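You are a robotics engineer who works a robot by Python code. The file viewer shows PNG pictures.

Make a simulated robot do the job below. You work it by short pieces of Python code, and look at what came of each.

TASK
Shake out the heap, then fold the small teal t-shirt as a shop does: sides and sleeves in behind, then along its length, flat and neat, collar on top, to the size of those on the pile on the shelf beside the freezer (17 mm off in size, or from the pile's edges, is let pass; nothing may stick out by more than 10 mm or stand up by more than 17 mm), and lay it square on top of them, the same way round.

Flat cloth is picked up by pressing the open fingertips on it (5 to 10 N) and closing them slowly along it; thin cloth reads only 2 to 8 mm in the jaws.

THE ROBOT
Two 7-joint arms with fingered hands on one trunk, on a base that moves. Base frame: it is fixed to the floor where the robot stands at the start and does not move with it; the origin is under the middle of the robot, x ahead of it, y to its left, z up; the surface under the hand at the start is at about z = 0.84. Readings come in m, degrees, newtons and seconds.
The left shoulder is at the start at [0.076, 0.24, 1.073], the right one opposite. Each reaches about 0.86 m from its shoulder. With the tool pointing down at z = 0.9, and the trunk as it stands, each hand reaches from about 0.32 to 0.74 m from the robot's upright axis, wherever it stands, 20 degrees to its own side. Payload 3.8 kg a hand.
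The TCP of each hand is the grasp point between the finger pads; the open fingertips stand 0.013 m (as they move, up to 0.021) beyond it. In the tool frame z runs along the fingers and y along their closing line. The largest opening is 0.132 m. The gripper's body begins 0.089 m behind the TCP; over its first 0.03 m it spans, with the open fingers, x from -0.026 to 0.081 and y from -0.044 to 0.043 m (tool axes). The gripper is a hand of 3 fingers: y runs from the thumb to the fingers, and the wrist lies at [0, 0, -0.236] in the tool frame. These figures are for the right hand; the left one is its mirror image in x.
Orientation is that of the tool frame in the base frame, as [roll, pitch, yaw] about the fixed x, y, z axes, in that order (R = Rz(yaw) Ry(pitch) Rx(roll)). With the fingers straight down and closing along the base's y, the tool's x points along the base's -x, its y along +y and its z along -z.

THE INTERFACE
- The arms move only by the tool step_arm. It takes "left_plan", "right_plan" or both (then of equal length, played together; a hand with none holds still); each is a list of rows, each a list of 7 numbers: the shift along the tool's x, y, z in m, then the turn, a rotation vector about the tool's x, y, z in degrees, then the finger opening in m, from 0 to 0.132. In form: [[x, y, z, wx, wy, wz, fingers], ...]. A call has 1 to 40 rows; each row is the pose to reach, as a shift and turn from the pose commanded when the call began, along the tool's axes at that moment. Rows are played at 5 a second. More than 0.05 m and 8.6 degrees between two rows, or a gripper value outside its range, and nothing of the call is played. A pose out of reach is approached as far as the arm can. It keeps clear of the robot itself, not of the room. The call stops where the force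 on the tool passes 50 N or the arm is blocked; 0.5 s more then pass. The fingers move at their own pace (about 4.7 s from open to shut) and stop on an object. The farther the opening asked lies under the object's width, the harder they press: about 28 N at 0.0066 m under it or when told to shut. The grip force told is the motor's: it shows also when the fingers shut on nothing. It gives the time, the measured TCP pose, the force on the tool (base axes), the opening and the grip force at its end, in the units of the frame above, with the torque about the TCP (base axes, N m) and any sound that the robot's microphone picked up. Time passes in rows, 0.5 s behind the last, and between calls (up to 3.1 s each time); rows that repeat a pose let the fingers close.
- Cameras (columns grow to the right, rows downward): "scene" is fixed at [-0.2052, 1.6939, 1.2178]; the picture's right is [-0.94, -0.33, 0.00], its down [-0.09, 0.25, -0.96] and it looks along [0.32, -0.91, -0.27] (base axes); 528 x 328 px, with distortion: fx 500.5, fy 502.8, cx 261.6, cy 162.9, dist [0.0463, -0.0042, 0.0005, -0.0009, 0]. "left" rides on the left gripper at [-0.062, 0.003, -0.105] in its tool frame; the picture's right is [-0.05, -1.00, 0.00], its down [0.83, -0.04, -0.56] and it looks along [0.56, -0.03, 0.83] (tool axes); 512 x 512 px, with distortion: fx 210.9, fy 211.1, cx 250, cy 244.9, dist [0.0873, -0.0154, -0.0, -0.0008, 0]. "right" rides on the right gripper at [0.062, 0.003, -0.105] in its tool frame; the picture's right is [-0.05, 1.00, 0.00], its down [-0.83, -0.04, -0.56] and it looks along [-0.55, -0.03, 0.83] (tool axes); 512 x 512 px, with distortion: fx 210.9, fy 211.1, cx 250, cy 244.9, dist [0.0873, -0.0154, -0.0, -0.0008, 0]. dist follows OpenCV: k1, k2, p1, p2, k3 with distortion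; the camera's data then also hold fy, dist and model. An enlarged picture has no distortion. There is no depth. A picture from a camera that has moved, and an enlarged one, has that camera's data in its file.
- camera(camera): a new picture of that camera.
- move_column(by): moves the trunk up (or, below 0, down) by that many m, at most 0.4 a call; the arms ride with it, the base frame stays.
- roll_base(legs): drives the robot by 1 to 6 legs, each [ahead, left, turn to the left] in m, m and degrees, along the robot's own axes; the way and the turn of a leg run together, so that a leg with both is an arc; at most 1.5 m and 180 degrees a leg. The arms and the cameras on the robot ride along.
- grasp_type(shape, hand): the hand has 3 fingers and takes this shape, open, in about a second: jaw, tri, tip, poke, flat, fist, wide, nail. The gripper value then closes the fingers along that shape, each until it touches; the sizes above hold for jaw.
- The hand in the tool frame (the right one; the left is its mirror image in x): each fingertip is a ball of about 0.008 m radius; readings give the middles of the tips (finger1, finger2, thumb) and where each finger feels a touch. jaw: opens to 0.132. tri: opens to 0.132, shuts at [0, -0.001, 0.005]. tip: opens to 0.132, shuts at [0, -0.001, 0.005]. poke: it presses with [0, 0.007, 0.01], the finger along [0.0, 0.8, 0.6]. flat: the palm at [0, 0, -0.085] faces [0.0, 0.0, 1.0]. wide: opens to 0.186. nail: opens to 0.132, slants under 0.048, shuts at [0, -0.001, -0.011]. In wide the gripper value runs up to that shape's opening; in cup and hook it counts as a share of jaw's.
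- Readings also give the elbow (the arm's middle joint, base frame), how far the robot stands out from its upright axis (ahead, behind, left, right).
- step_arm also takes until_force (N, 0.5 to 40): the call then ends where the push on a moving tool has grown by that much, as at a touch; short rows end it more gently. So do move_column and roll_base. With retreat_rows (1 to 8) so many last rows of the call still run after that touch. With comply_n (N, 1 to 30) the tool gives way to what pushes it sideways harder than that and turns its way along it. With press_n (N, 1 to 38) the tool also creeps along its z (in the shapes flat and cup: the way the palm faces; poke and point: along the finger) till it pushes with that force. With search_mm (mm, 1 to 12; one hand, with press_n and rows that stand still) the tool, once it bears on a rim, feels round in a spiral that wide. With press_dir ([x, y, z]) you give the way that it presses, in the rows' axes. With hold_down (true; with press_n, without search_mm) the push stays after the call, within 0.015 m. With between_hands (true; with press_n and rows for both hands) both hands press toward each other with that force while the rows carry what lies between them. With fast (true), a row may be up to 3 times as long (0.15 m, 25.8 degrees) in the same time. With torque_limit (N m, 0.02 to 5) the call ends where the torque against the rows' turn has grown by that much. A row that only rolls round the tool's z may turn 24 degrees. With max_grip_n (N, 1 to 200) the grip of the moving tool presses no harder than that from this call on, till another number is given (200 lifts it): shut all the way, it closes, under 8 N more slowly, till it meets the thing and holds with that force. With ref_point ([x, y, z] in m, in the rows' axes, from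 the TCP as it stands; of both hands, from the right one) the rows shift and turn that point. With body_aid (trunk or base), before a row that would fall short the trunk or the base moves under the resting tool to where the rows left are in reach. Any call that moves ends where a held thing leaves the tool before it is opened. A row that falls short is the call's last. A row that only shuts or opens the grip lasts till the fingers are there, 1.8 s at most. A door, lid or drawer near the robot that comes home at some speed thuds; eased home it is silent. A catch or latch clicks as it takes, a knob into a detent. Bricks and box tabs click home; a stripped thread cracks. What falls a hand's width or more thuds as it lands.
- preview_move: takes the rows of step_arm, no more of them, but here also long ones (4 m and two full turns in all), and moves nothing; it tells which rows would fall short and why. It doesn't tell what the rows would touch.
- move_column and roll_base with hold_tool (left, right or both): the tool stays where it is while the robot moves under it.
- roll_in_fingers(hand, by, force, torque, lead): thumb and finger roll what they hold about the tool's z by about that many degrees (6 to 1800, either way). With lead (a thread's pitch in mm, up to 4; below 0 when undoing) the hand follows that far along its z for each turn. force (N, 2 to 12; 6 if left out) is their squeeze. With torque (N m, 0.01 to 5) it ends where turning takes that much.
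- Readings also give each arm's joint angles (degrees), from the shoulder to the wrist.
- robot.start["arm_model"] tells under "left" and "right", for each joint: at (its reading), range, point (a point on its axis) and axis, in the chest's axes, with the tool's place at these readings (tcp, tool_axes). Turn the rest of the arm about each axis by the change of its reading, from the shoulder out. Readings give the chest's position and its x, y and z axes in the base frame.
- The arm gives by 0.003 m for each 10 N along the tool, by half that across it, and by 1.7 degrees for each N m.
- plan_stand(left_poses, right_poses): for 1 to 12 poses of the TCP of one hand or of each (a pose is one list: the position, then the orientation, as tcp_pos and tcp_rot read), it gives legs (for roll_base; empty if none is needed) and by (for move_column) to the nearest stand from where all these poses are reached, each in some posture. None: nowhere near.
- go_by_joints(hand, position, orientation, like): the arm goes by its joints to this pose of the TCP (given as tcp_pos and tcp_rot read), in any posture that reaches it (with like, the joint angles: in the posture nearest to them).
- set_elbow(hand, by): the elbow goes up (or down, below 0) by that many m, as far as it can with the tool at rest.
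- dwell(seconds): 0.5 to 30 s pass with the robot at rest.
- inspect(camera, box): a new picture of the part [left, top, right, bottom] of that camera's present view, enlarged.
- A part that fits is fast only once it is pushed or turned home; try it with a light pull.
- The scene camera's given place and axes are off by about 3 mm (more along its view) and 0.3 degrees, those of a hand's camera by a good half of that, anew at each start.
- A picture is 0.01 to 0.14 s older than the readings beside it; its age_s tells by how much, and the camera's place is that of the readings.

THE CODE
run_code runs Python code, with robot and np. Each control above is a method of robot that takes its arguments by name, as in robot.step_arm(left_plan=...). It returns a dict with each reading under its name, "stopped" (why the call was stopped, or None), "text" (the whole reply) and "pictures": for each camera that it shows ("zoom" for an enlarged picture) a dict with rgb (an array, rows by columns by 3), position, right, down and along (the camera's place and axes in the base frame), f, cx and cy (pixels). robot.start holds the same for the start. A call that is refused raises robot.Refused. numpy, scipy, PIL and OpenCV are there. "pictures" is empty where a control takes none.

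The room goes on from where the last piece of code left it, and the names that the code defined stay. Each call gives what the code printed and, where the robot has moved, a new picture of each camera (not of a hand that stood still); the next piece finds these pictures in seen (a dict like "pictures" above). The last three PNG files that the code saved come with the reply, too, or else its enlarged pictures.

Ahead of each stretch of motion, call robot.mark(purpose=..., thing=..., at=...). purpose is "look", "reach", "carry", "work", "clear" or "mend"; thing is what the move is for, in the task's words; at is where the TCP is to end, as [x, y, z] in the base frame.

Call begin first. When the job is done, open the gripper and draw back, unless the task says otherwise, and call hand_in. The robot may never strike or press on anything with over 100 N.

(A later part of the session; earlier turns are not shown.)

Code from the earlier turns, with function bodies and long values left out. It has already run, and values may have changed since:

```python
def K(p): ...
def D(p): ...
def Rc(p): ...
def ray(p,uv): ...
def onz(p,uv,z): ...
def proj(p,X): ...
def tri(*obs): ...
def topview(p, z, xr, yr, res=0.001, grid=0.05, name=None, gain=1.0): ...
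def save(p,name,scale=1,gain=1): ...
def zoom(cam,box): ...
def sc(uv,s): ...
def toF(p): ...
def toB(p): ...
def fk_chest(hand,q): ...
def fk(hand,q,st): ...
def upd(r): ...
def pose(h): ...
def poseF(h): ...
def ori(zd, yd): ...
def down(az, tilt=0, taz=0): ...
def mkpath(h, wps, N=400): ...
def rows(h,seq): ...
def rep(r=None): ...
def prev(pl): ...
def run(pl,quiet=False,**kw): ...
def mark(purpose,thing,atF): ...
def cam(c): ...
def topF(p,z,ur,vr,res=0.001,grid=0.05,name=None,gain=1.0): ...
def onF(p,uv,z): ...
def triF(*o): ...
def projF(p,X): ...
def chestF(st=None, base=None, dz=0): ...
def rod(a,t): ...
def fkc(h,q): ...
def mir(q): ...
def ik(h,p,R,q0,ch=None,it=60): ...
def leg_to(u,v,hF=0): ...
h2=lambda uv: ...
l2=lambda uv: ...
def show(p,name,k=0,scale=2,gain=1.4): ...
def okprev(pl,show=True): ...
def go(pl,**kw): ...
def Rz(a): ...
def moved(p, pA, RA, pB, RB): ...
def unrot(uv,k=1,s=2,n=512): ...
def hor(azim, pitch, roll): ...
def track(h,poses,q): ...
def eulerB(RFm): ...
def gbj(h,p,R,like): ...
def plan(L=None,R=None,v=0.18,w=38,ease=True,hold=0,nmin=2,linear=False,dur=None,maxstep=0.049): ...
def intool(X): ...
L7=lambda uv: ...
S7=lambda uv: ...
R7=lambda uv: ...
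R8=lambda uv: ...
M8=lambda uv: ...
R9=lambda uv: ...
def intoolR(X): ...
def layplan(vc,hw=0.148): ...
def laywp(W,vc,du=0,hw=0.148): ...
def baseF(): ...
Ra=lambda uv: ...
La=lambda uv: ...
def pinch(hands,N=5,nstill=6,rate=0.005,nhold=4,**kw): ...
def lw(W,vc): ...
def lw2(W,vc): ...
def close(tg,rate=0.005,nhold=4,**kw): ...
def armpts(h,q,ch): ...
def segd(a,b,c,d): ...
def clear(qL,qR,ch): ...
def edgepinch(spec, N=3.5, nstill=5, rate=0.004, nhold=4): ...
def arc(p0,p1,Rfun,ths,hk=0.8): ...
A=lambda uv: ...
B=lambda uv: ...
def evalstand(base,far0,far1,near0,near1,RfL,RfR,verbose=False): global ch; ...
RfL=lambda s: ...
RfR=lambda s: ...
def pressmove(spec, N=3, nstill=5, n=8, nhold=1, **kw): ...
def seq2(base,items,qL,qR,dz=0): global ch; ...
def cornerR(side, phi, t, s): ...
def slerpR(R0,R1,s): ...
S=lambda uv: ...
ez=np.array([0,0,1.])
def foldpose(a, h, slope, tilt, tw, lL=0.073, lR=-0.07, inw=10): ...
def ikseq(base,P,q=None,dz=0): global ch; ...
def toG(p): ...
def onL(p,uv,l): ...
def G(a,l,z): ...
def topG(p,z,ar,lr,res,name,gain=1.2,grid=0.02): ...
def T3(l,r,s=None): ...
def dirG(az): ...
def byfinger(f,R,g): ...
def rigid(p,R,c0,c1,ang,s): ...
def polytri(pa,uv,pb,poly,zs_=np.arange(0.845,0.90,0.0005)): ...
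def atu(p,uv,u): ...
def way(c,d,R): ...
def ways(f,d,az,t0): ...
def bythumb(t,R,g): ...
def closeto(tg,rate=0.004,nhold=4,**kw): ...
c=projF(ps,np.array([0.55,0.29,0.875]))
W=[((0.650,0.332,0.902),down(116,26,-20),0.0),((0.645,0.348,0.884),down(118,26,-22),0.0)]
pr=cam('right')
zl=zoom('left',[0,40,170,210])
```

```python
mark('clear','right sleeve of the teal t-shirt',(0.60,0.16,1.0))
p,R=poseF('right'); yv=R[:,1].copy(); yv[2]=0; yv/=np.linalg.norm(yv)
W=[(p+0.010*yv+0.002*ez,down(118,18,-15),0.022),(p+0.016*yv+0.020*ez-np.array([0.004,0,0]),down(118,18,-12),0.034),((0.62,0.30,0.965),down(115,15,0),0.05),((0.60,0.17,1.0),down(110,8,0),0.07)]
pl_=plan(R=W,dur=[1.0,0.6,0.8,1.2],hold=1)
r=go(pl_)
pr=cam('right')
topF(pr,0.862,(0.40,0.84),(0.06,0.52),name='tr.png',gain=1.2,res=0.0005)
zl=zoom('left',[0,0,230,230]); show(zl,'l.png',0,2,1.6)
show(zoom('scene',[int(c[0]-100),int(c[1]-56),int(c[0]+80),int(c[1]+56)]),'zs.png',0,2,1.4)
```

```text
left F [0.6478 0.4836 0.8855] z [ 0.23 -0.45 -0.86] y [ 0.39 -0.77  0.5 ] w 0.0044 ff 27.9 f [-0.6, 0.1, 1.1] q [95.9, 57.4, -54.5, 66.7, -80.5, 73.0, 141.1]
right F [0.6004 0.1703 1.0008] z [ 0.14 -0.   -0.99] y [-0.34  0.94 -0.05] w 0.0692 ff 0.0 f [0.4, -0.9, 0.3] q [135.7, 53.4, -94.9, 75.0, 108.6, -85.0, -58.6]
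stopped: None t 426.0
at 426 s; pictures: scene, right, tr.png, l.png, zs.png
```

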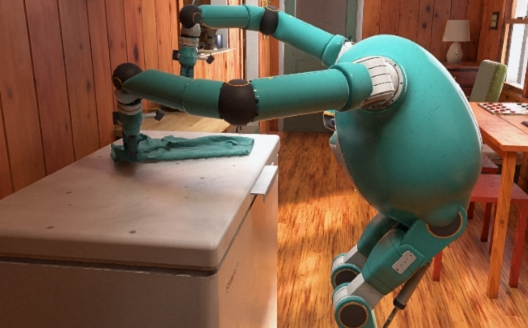

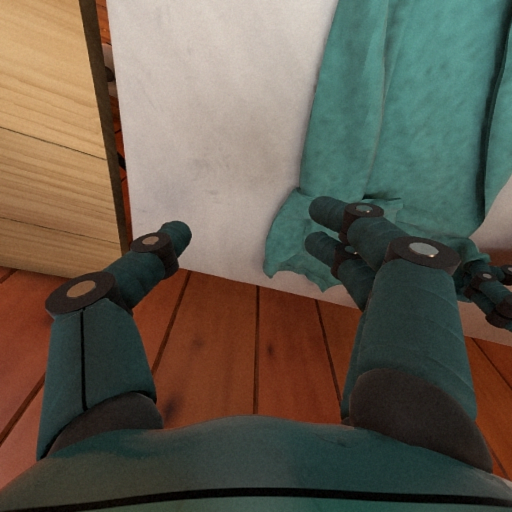

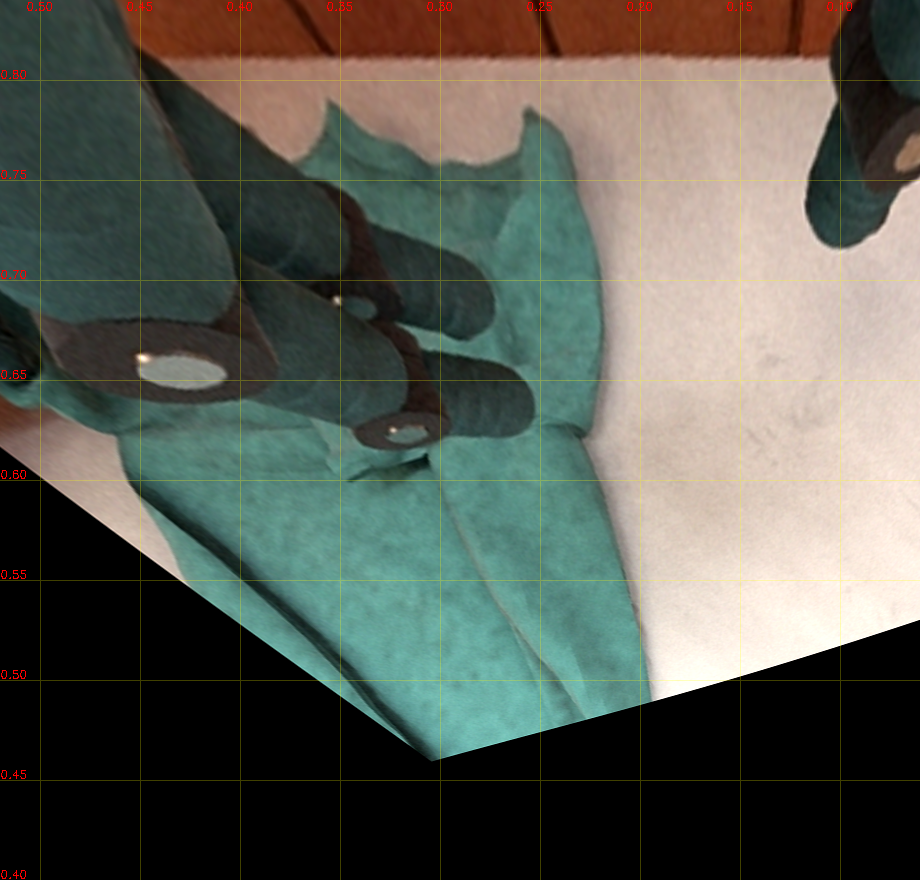

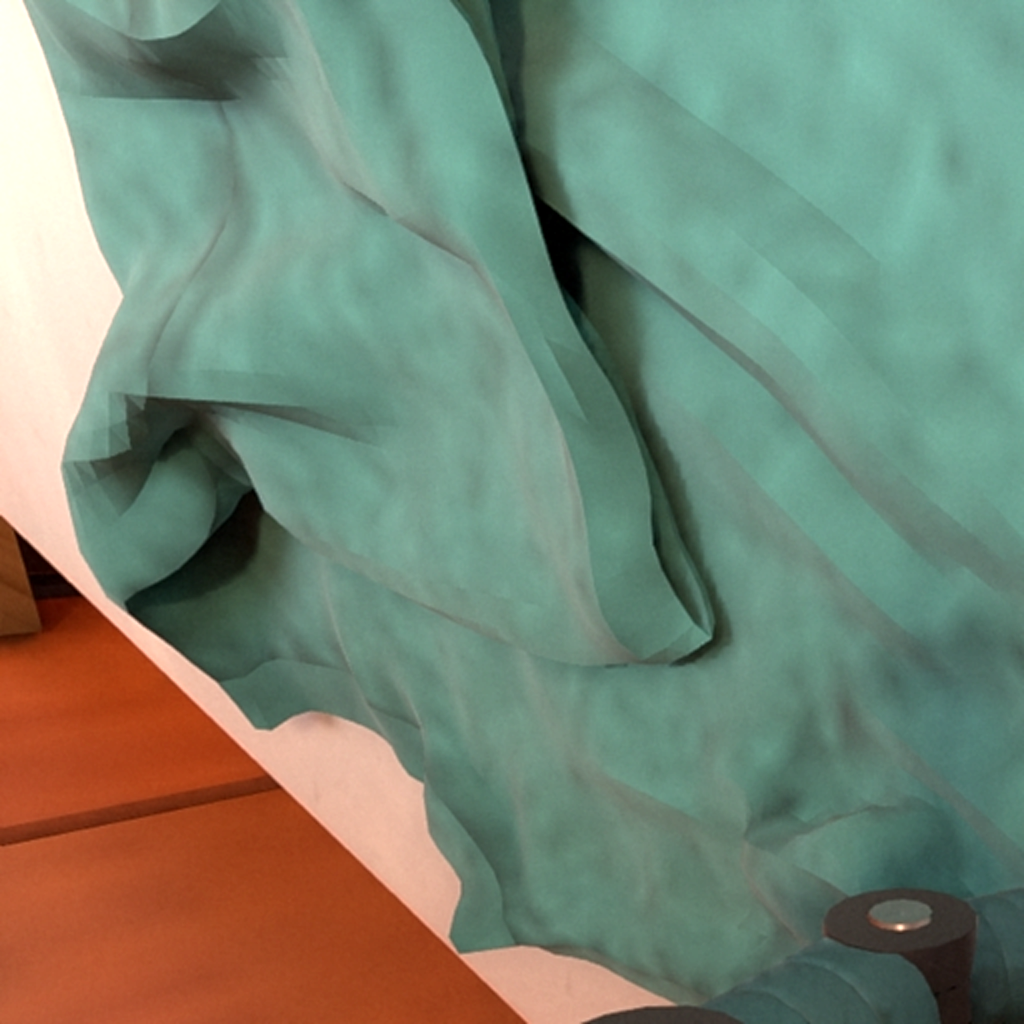

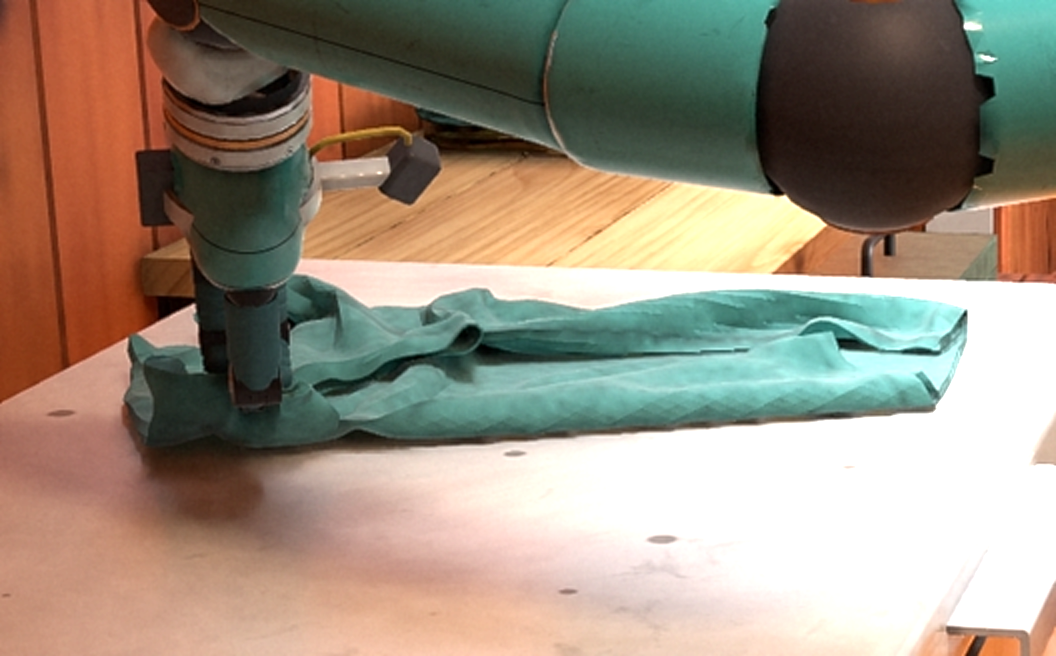

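```python
mark('work','left sleeve of the teal t-shirt',(0.652,0.275,0.90))
r=go(plan(L=[((0.653,0.516,0.877),down(300,30,-62),0.0)],R=[((0.585,0.12,1.0),down(135,8,0),0.07)],v=0.05,w=25,hold=0))
pl=cam('left'); pr=cam('right')
topF(pl,0.853,(0.50,0.85),(0.10,0.57),name='tl.png',gain=1.3,res=0.0006)
topF(pr,0.860,(0.34,0.84),(0.10,0.57),name='tr.png',gain=1.2,res=0.0006)
show(zoom('scene',[int(c[0]-100),int(c[1]-56),int(c[0]+80),int(c[1]+56)]),'zs.png',0,2,1.4)
```

```text
left F [0.6527 0.5158 0.8772] z [ 0.23 -0.44 -0.87] y [ 0.44 -0.75  0.5 ] w 0.0041 ff 27.8 f [-0.2, -0.2, 0.8] q [95.0, 58.5, -54.1, 63.0, -79.5, 73.6, 139.2]
right F [0.5844 0.1205 1.    ] z [ 0.14 -0.   -0.99] y [-0.7   0.71 -0.1 ] w 0.0692 ff 0.0 f [0.1, -0.9, 0.3] q [134.7, 62.5, -93.8, 83.7, 106.9, -85.2, -83.9]
stopped: None t 428.0
at 428 s; pictures: scene, right, left, tl.png, tr.png, zs.png
```

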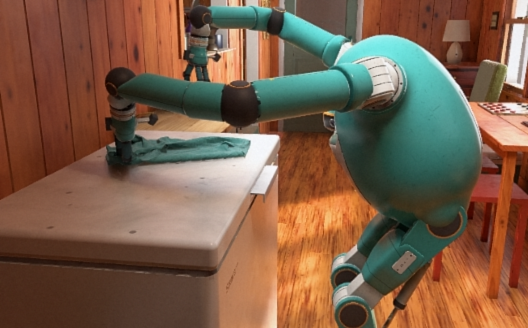

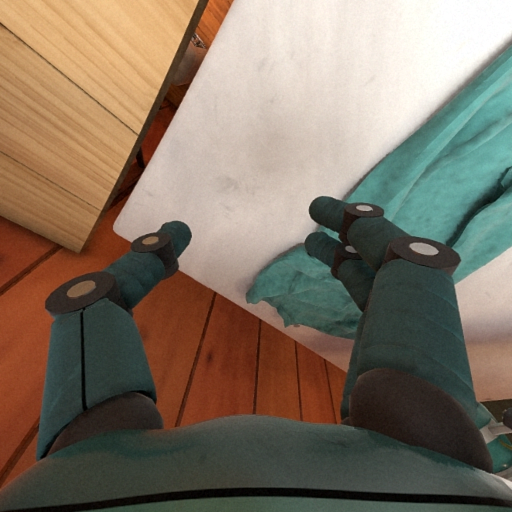

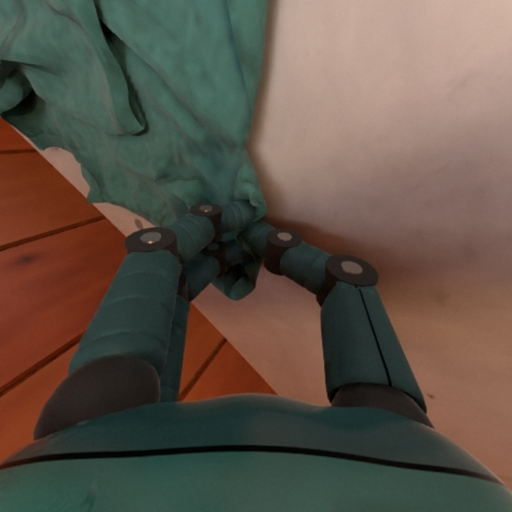

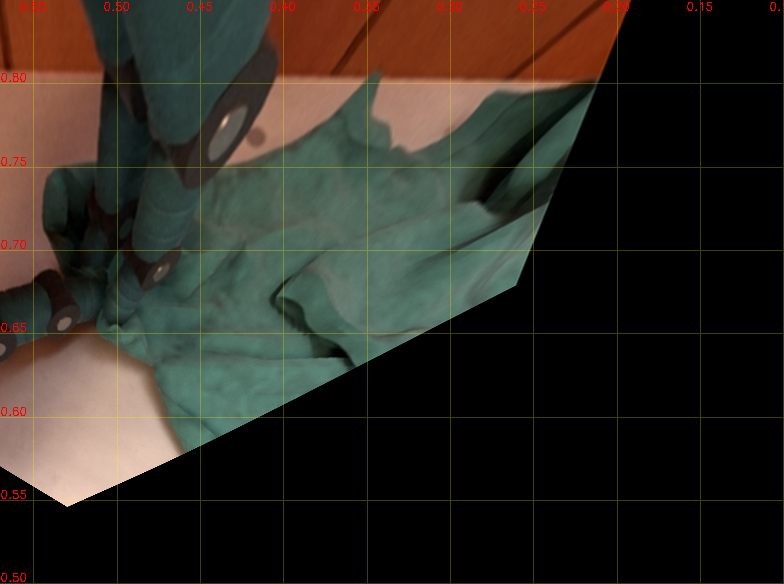

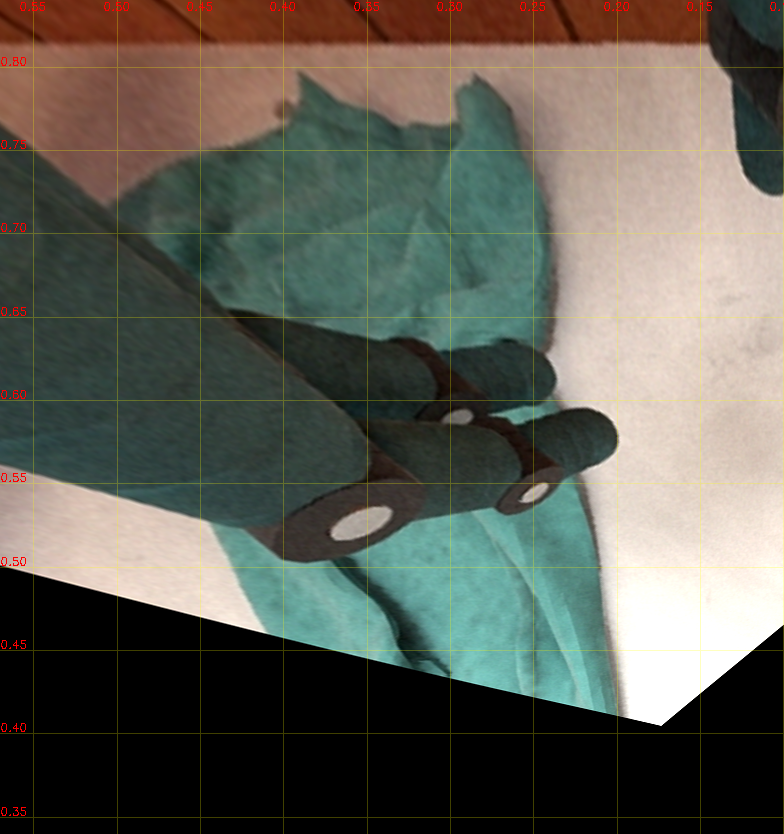

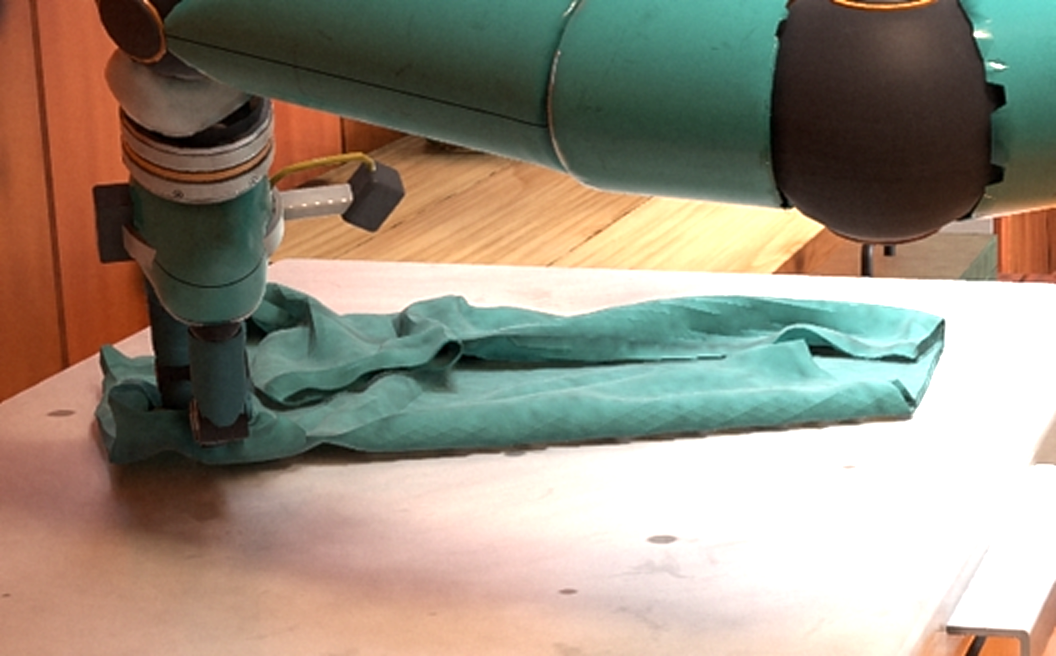

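```python
W=[((0.657,0.500,0.902),down(296,28,-55),0.0),
   ((0.658,0.462,0.917),down(286,26,-35),0.0),
   ((0.658,0.405,0.919),down(270,25,-8),0.0),
   ((0.655,0.350,0.918),down(256,26,12),0.0),
   ((0.652,0.305,0.906),down(246,27,20),0.0)]
Rr=[((0.57,0.09,1.0),down(160,8,0),0.07),((0.56,0.08,0.99),down(180,8,0),0.07)]
pl_=plan(L=W,v=0.08,w=25,hold=1); n=len(pl_['left'])
pl_['right']=plan(R=Rr,dur=[(n-1)*0.1]*2,hold=3)['right'][:n]
print(n,len(pl_['right']))
r=go(pl_)
pl=cam('left'); pr=cam('right')
topF(pl,0.858,(0.45,0.85),(0.12,0.52),name='tl.png',gain=1.3,res=0.0005)
topF(pr,0.862,(0.34,0.84),(0.10,0.57),name='tr.png',gain=1.2,res=0.0006)
show(zoom('scene',[int(c[0]-100),int(c[1]-56),int(c[0]+80),int(c[1]+56)]),'zs.png',0,2,1.4)
```

```text
19 19
left F [0.6519 0.3053 0.9052] z [ 0.43  0.16 -0.89] y [-0.34 -0.89 -0.32] w 0.003 ff 28.3 f [-0.1, -0.2, 0.0] q [119.0, 28.2, -78.0, 64.9, -111.2, 84.7, 126.3]
right F [0.5608 0.0796 0.9906] z [ 0.14 -0.   -0.99] y [-0.99  0.01 -0.14] w 0.0692 ff 0.1 f [1.0, -0.8, 0.1] q [131.3, 70.9, -90.2, 92.5, 104.4, -86.1, -127.6]
stopped: None t 432.2
at 432 s; pictures: scene, right, left, tl.png, tr.png, zs.png
```

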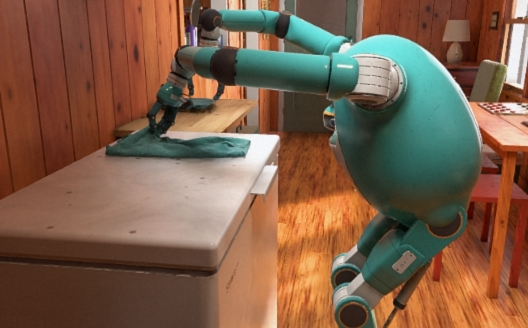

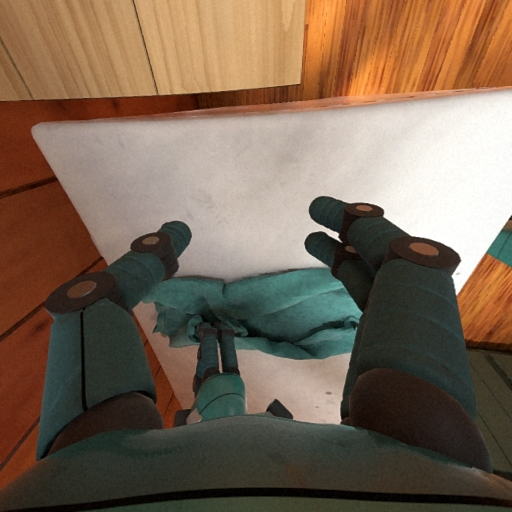

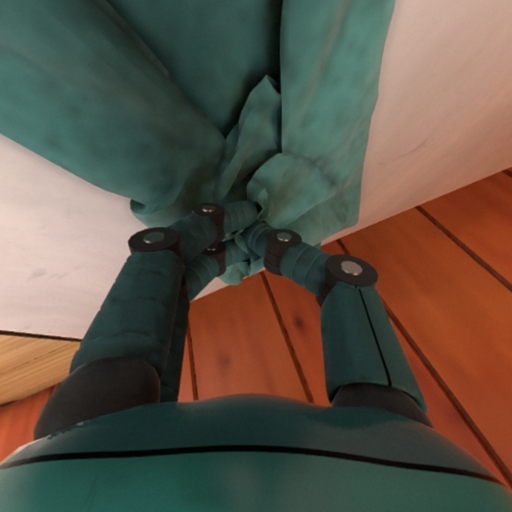

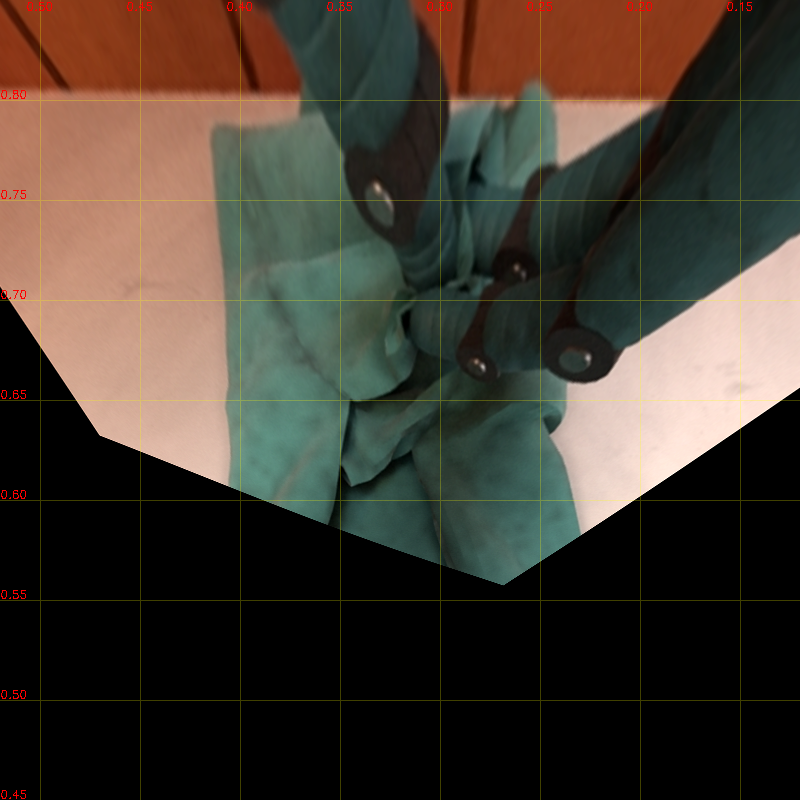

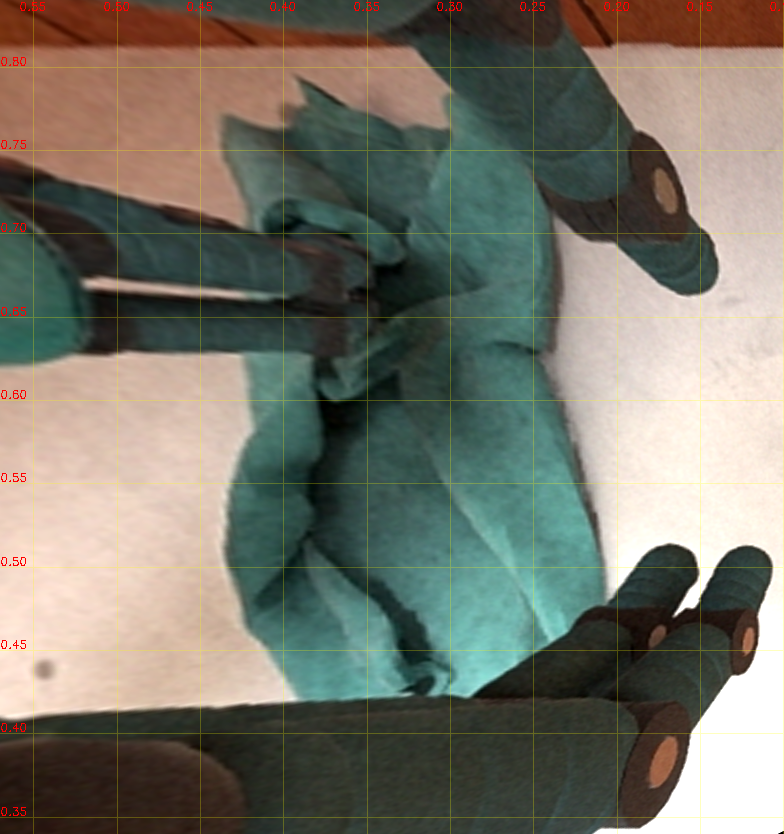

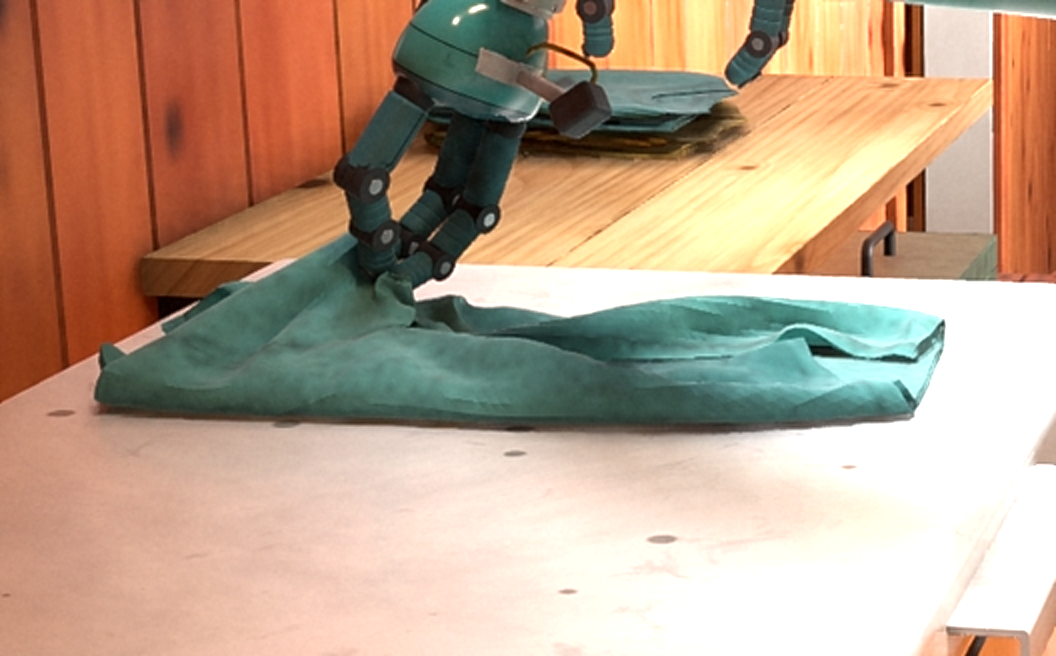

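```python
r=go(plan(L=[((0.650,0.298,0.884),down(243,24,20),0.0)],v=0.04,hold=0))
mark('clear','left sleeve of the teal t-shirt',(0.53,0.36,1.0))
p,R=poseF('left'); yv=R[:,1].copy(); yv[2]=0; yv/=np.linalg.norm(yv)
W=[(p+0.010*yv+0.002*ez,down(243,18,15),0.022),(p+0.016*yv+0.022*ez-np.array([0.004,0,0]),down(242,18,12),0.036),((0.60,0.31,0.97),down(220,14,5),0.06),((0.54,0.36,1.0),down(187,8,5),0.09)]
r=go(plan(L=W,dur=[1.0,0.6,1.0,1.2],hold=1))
pl=cam('left'); pr=cam('right')
topF(pl,0.858,(0.30,0.84),(0.10,0.52),name='tl.png',gain=1.3,res=0.0006)
show(pl,'l.png',0,2,1.6)
show(zoom('scene',[int(c[0]-100),int(c[1]-56),int(c[0]+80),int(c[1]+56)]),'zs.png',0,2,1.4)
```

```text
left F [0.6495 0.2973 0.8843] z [ 0.38  0.14 -0.91] y [-0.4  -0.87 -0.3 ] w 0.003 ff 27.5 f [-0.5, -0.1, 0.3] q [117.6, 26.1, -77.8, 61.4, -109.6, 83.7, 121.9]
right F [0.5609 0.0797 0.9906] z [ 0.14 -0.   -0.99] y [-0.99  0.01 -0.14] w 0.0692 ff 0.0 f [0.6, -0.8, 0.3] q [131.3, 70.9, -90.2, 92.5, 104.3, -86.0, -127.6]
stopped: None t 433.6
left F [0.5397 0.3597 0.9994] z [ 0.14  0.01 -0.99] y [-0.98 -0.12 -0.14] w 0.0881 ff 0.1 f [0.1, -0.1, 0.4] q [121.5, 46.2, -66.2, 83.9, -87.5, 100.2, 69.1]
right F [0.5608 0.0796 0.9906] z [ 0.14 -0.   -0.99] y [-0.99  0.01 -0.14] w 0.0692 ff 0.0 f [0.4, -0.7, 0.4] q [131.2, 70.9, -90.2, 92.5, 104.3, -86.0, -127.6]
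stopped: None t 438.1
at 438 s; pictures: scene, left, tl.png, l.png, zs.png
```

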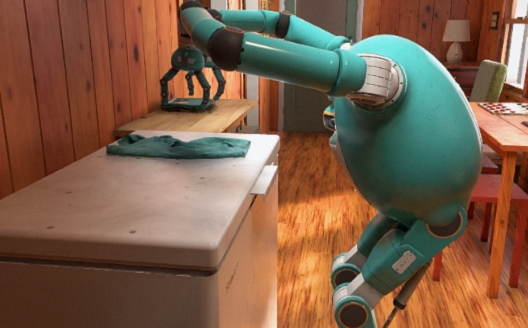

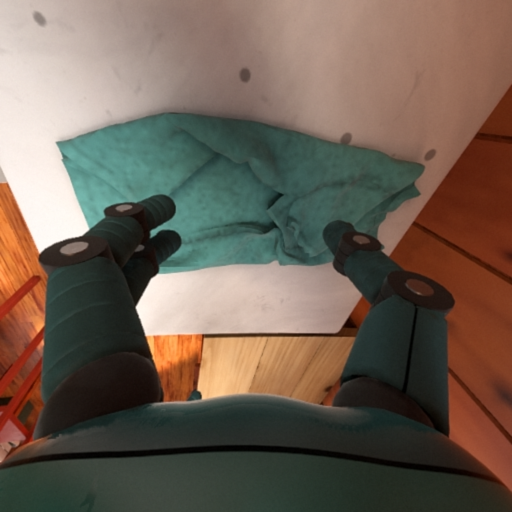

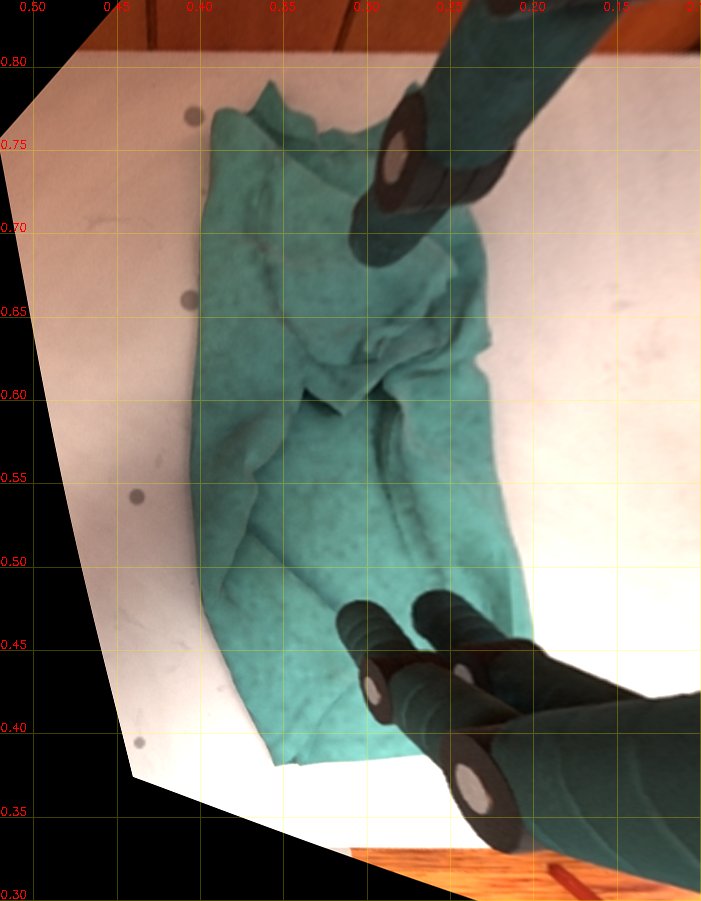

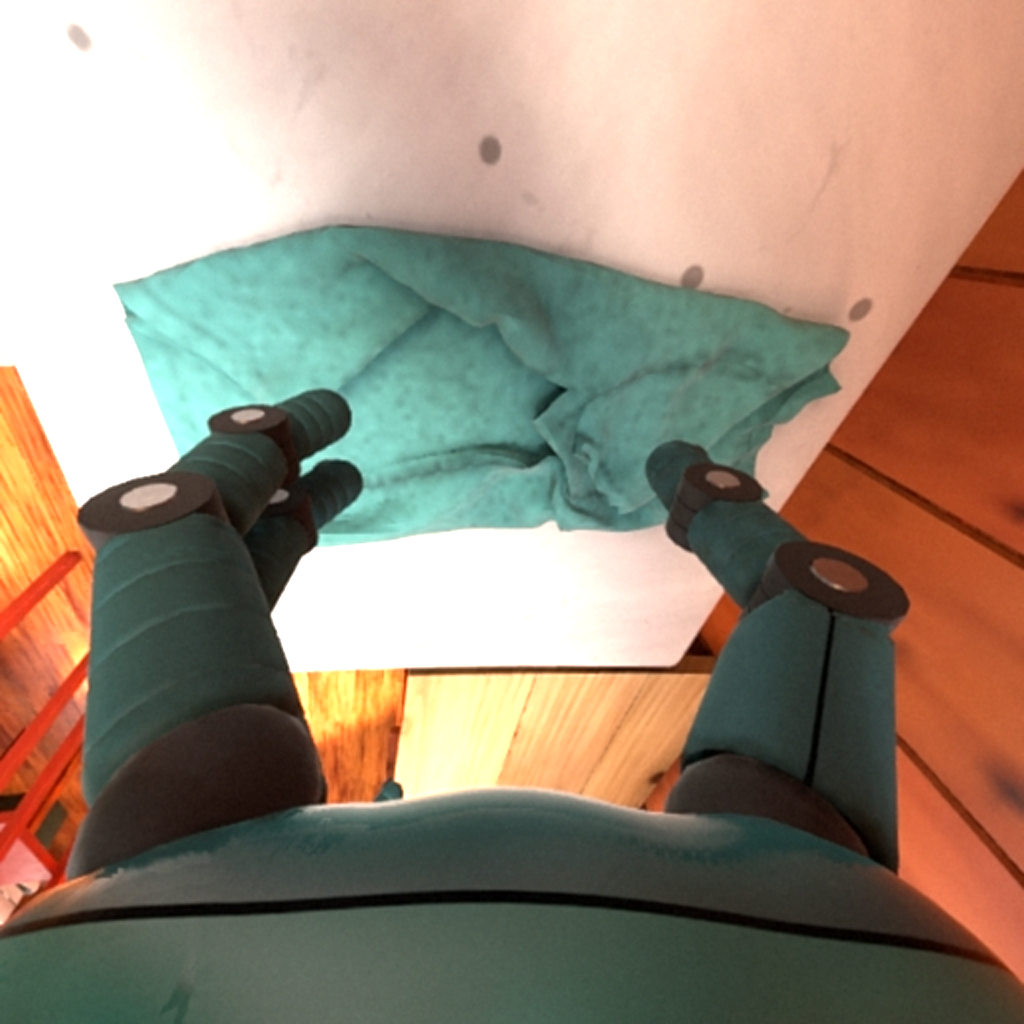

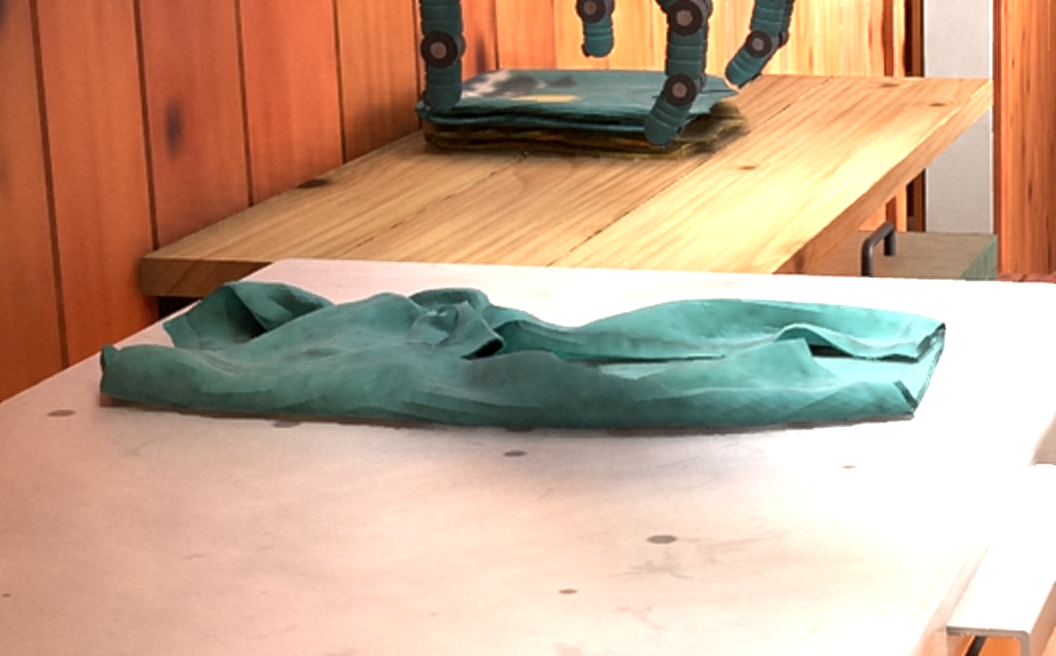

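```python
mark('reach','hem corners of the teal t-shirt',(0.42,0.30,0.87))
r=go(plan(L=[((0.445,0.345,0.975),down(180,3,0),0.075)],R=[((0.435,0.185,0.980),down(180,3,0),0.075)],hold=1))
pl=cam('left'); pr=cam('right')
topF(pl,0.856,(0.30,0.70),(0.10,0.50),name='tl.png',gain=1.2,res=0.0005)
topF(pr,0.861,(0.30,0.70),(0.10,0.50),name='tr.png',gain=1.2,res=0.0005)
show(pr,'r.png',0,2,1.3)
```

```text
left F [0.4453 0.3459 0.9751] z [ 0.06  0.01 -1.  ] y [-1.   -0.   -0.06] w 0.0759 ff 0.1 f [0.4, -0.1, 0.4] q [118.9, 50.1, -64.9, 103.3, -80.6, 99.8, 78.0]
right F [0.4346 0.1853 0.9805] z [ 0.05 -0.   -1.  ] y [-1.    0.01 -0.05] w 0.0751 ff 0.0 f [0.0, -0.9, 0.3] q [135.5, 64.3, -87.8, 112.3, 110.9, -84.8, -101.2]
stopped: None t 439.9
at 440 s; pictures: scene, right, left, tl.png, tr.png, r.png
```

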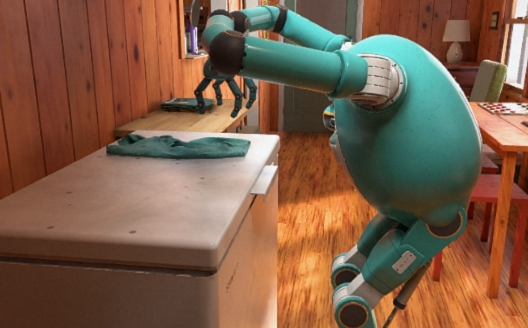

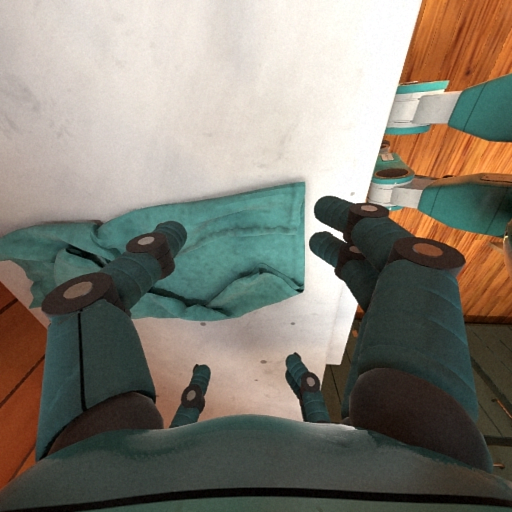

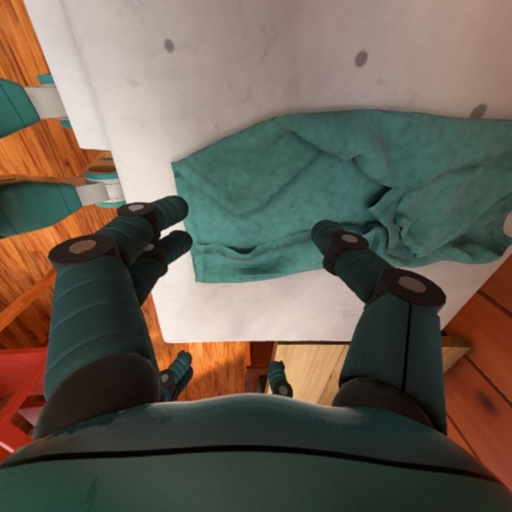

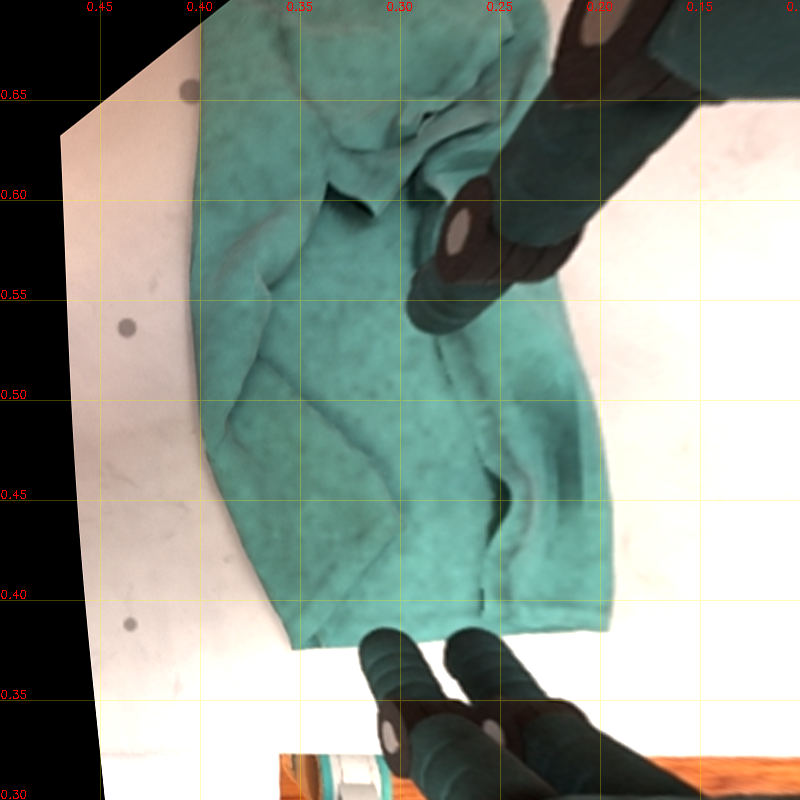

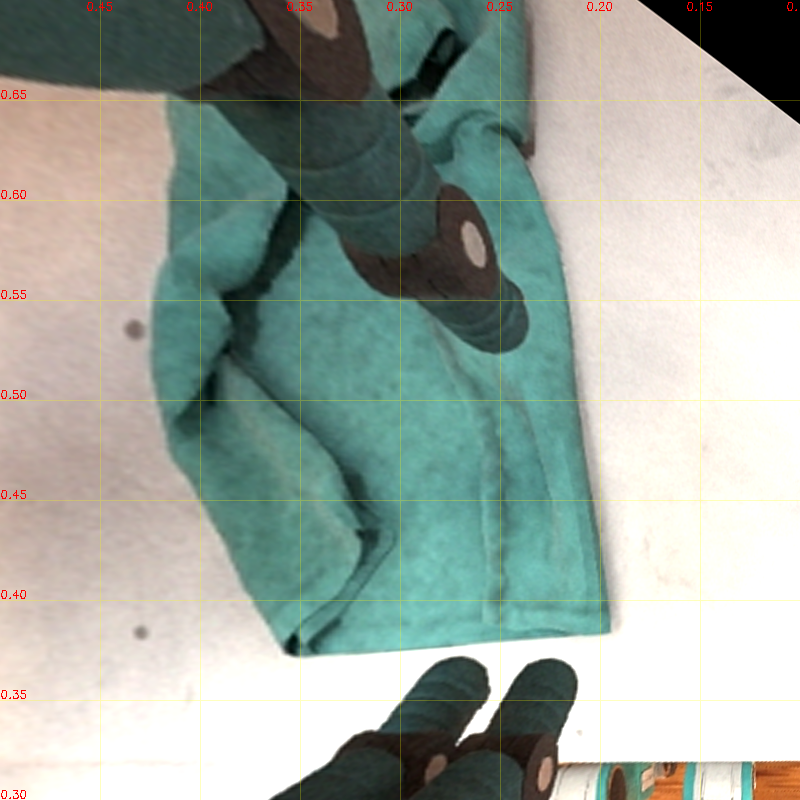

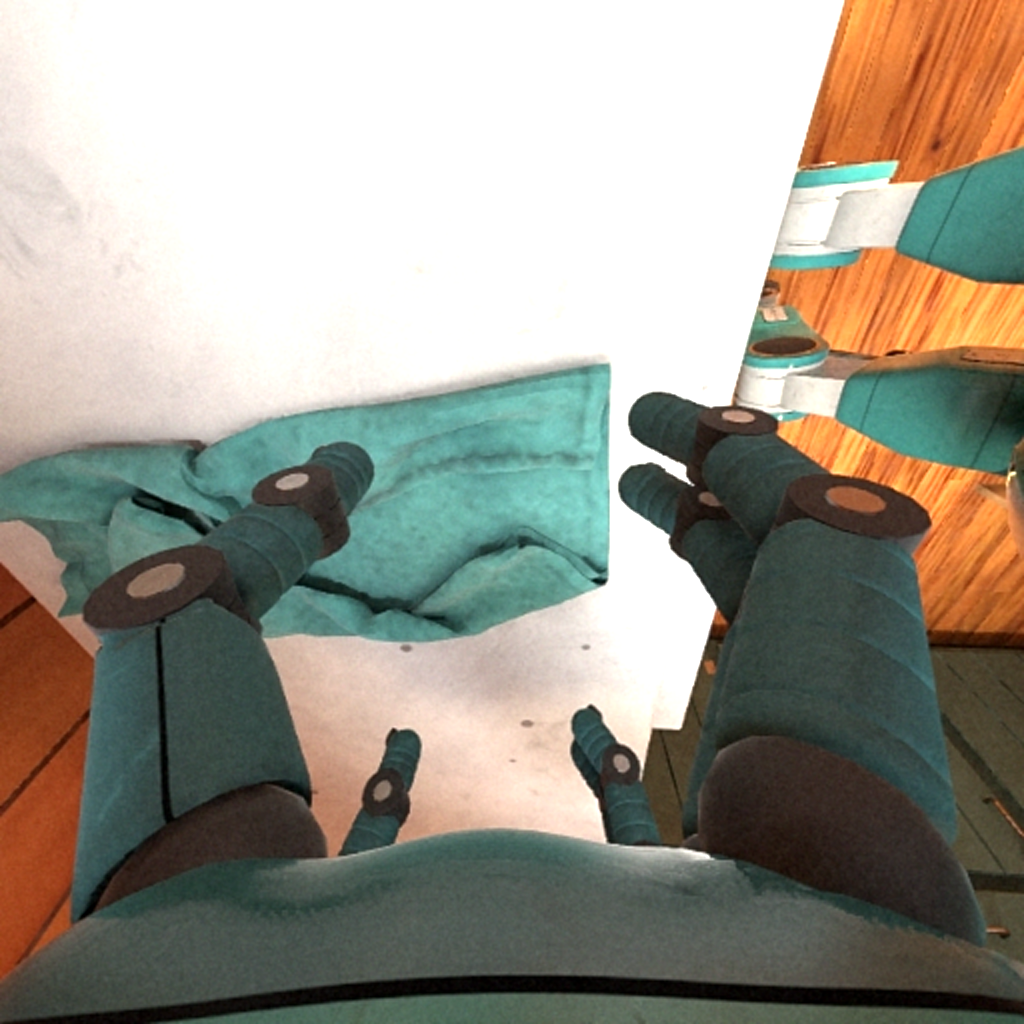

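```python
print(projF(pl,np.array([0.435,0.305,0.868])),projF(pr,np.array([0.435,0.305,0.868])))
zl=zoom('left',[165,130,305,270]); show(zl,'l.png',0,2,1.6)
zr=zoom('right',[195,220,315,340]); show(zr,'r.png',0,2,1.5)
zl3=zoom('left',[350,140,500,290]); show(zl3,'l3.png',0,2,1.7)
```

```text
[231.859  215.4834] [258.6528 267.533 ]
at 440 s; pictures: l.png, r.png, l3.png
```

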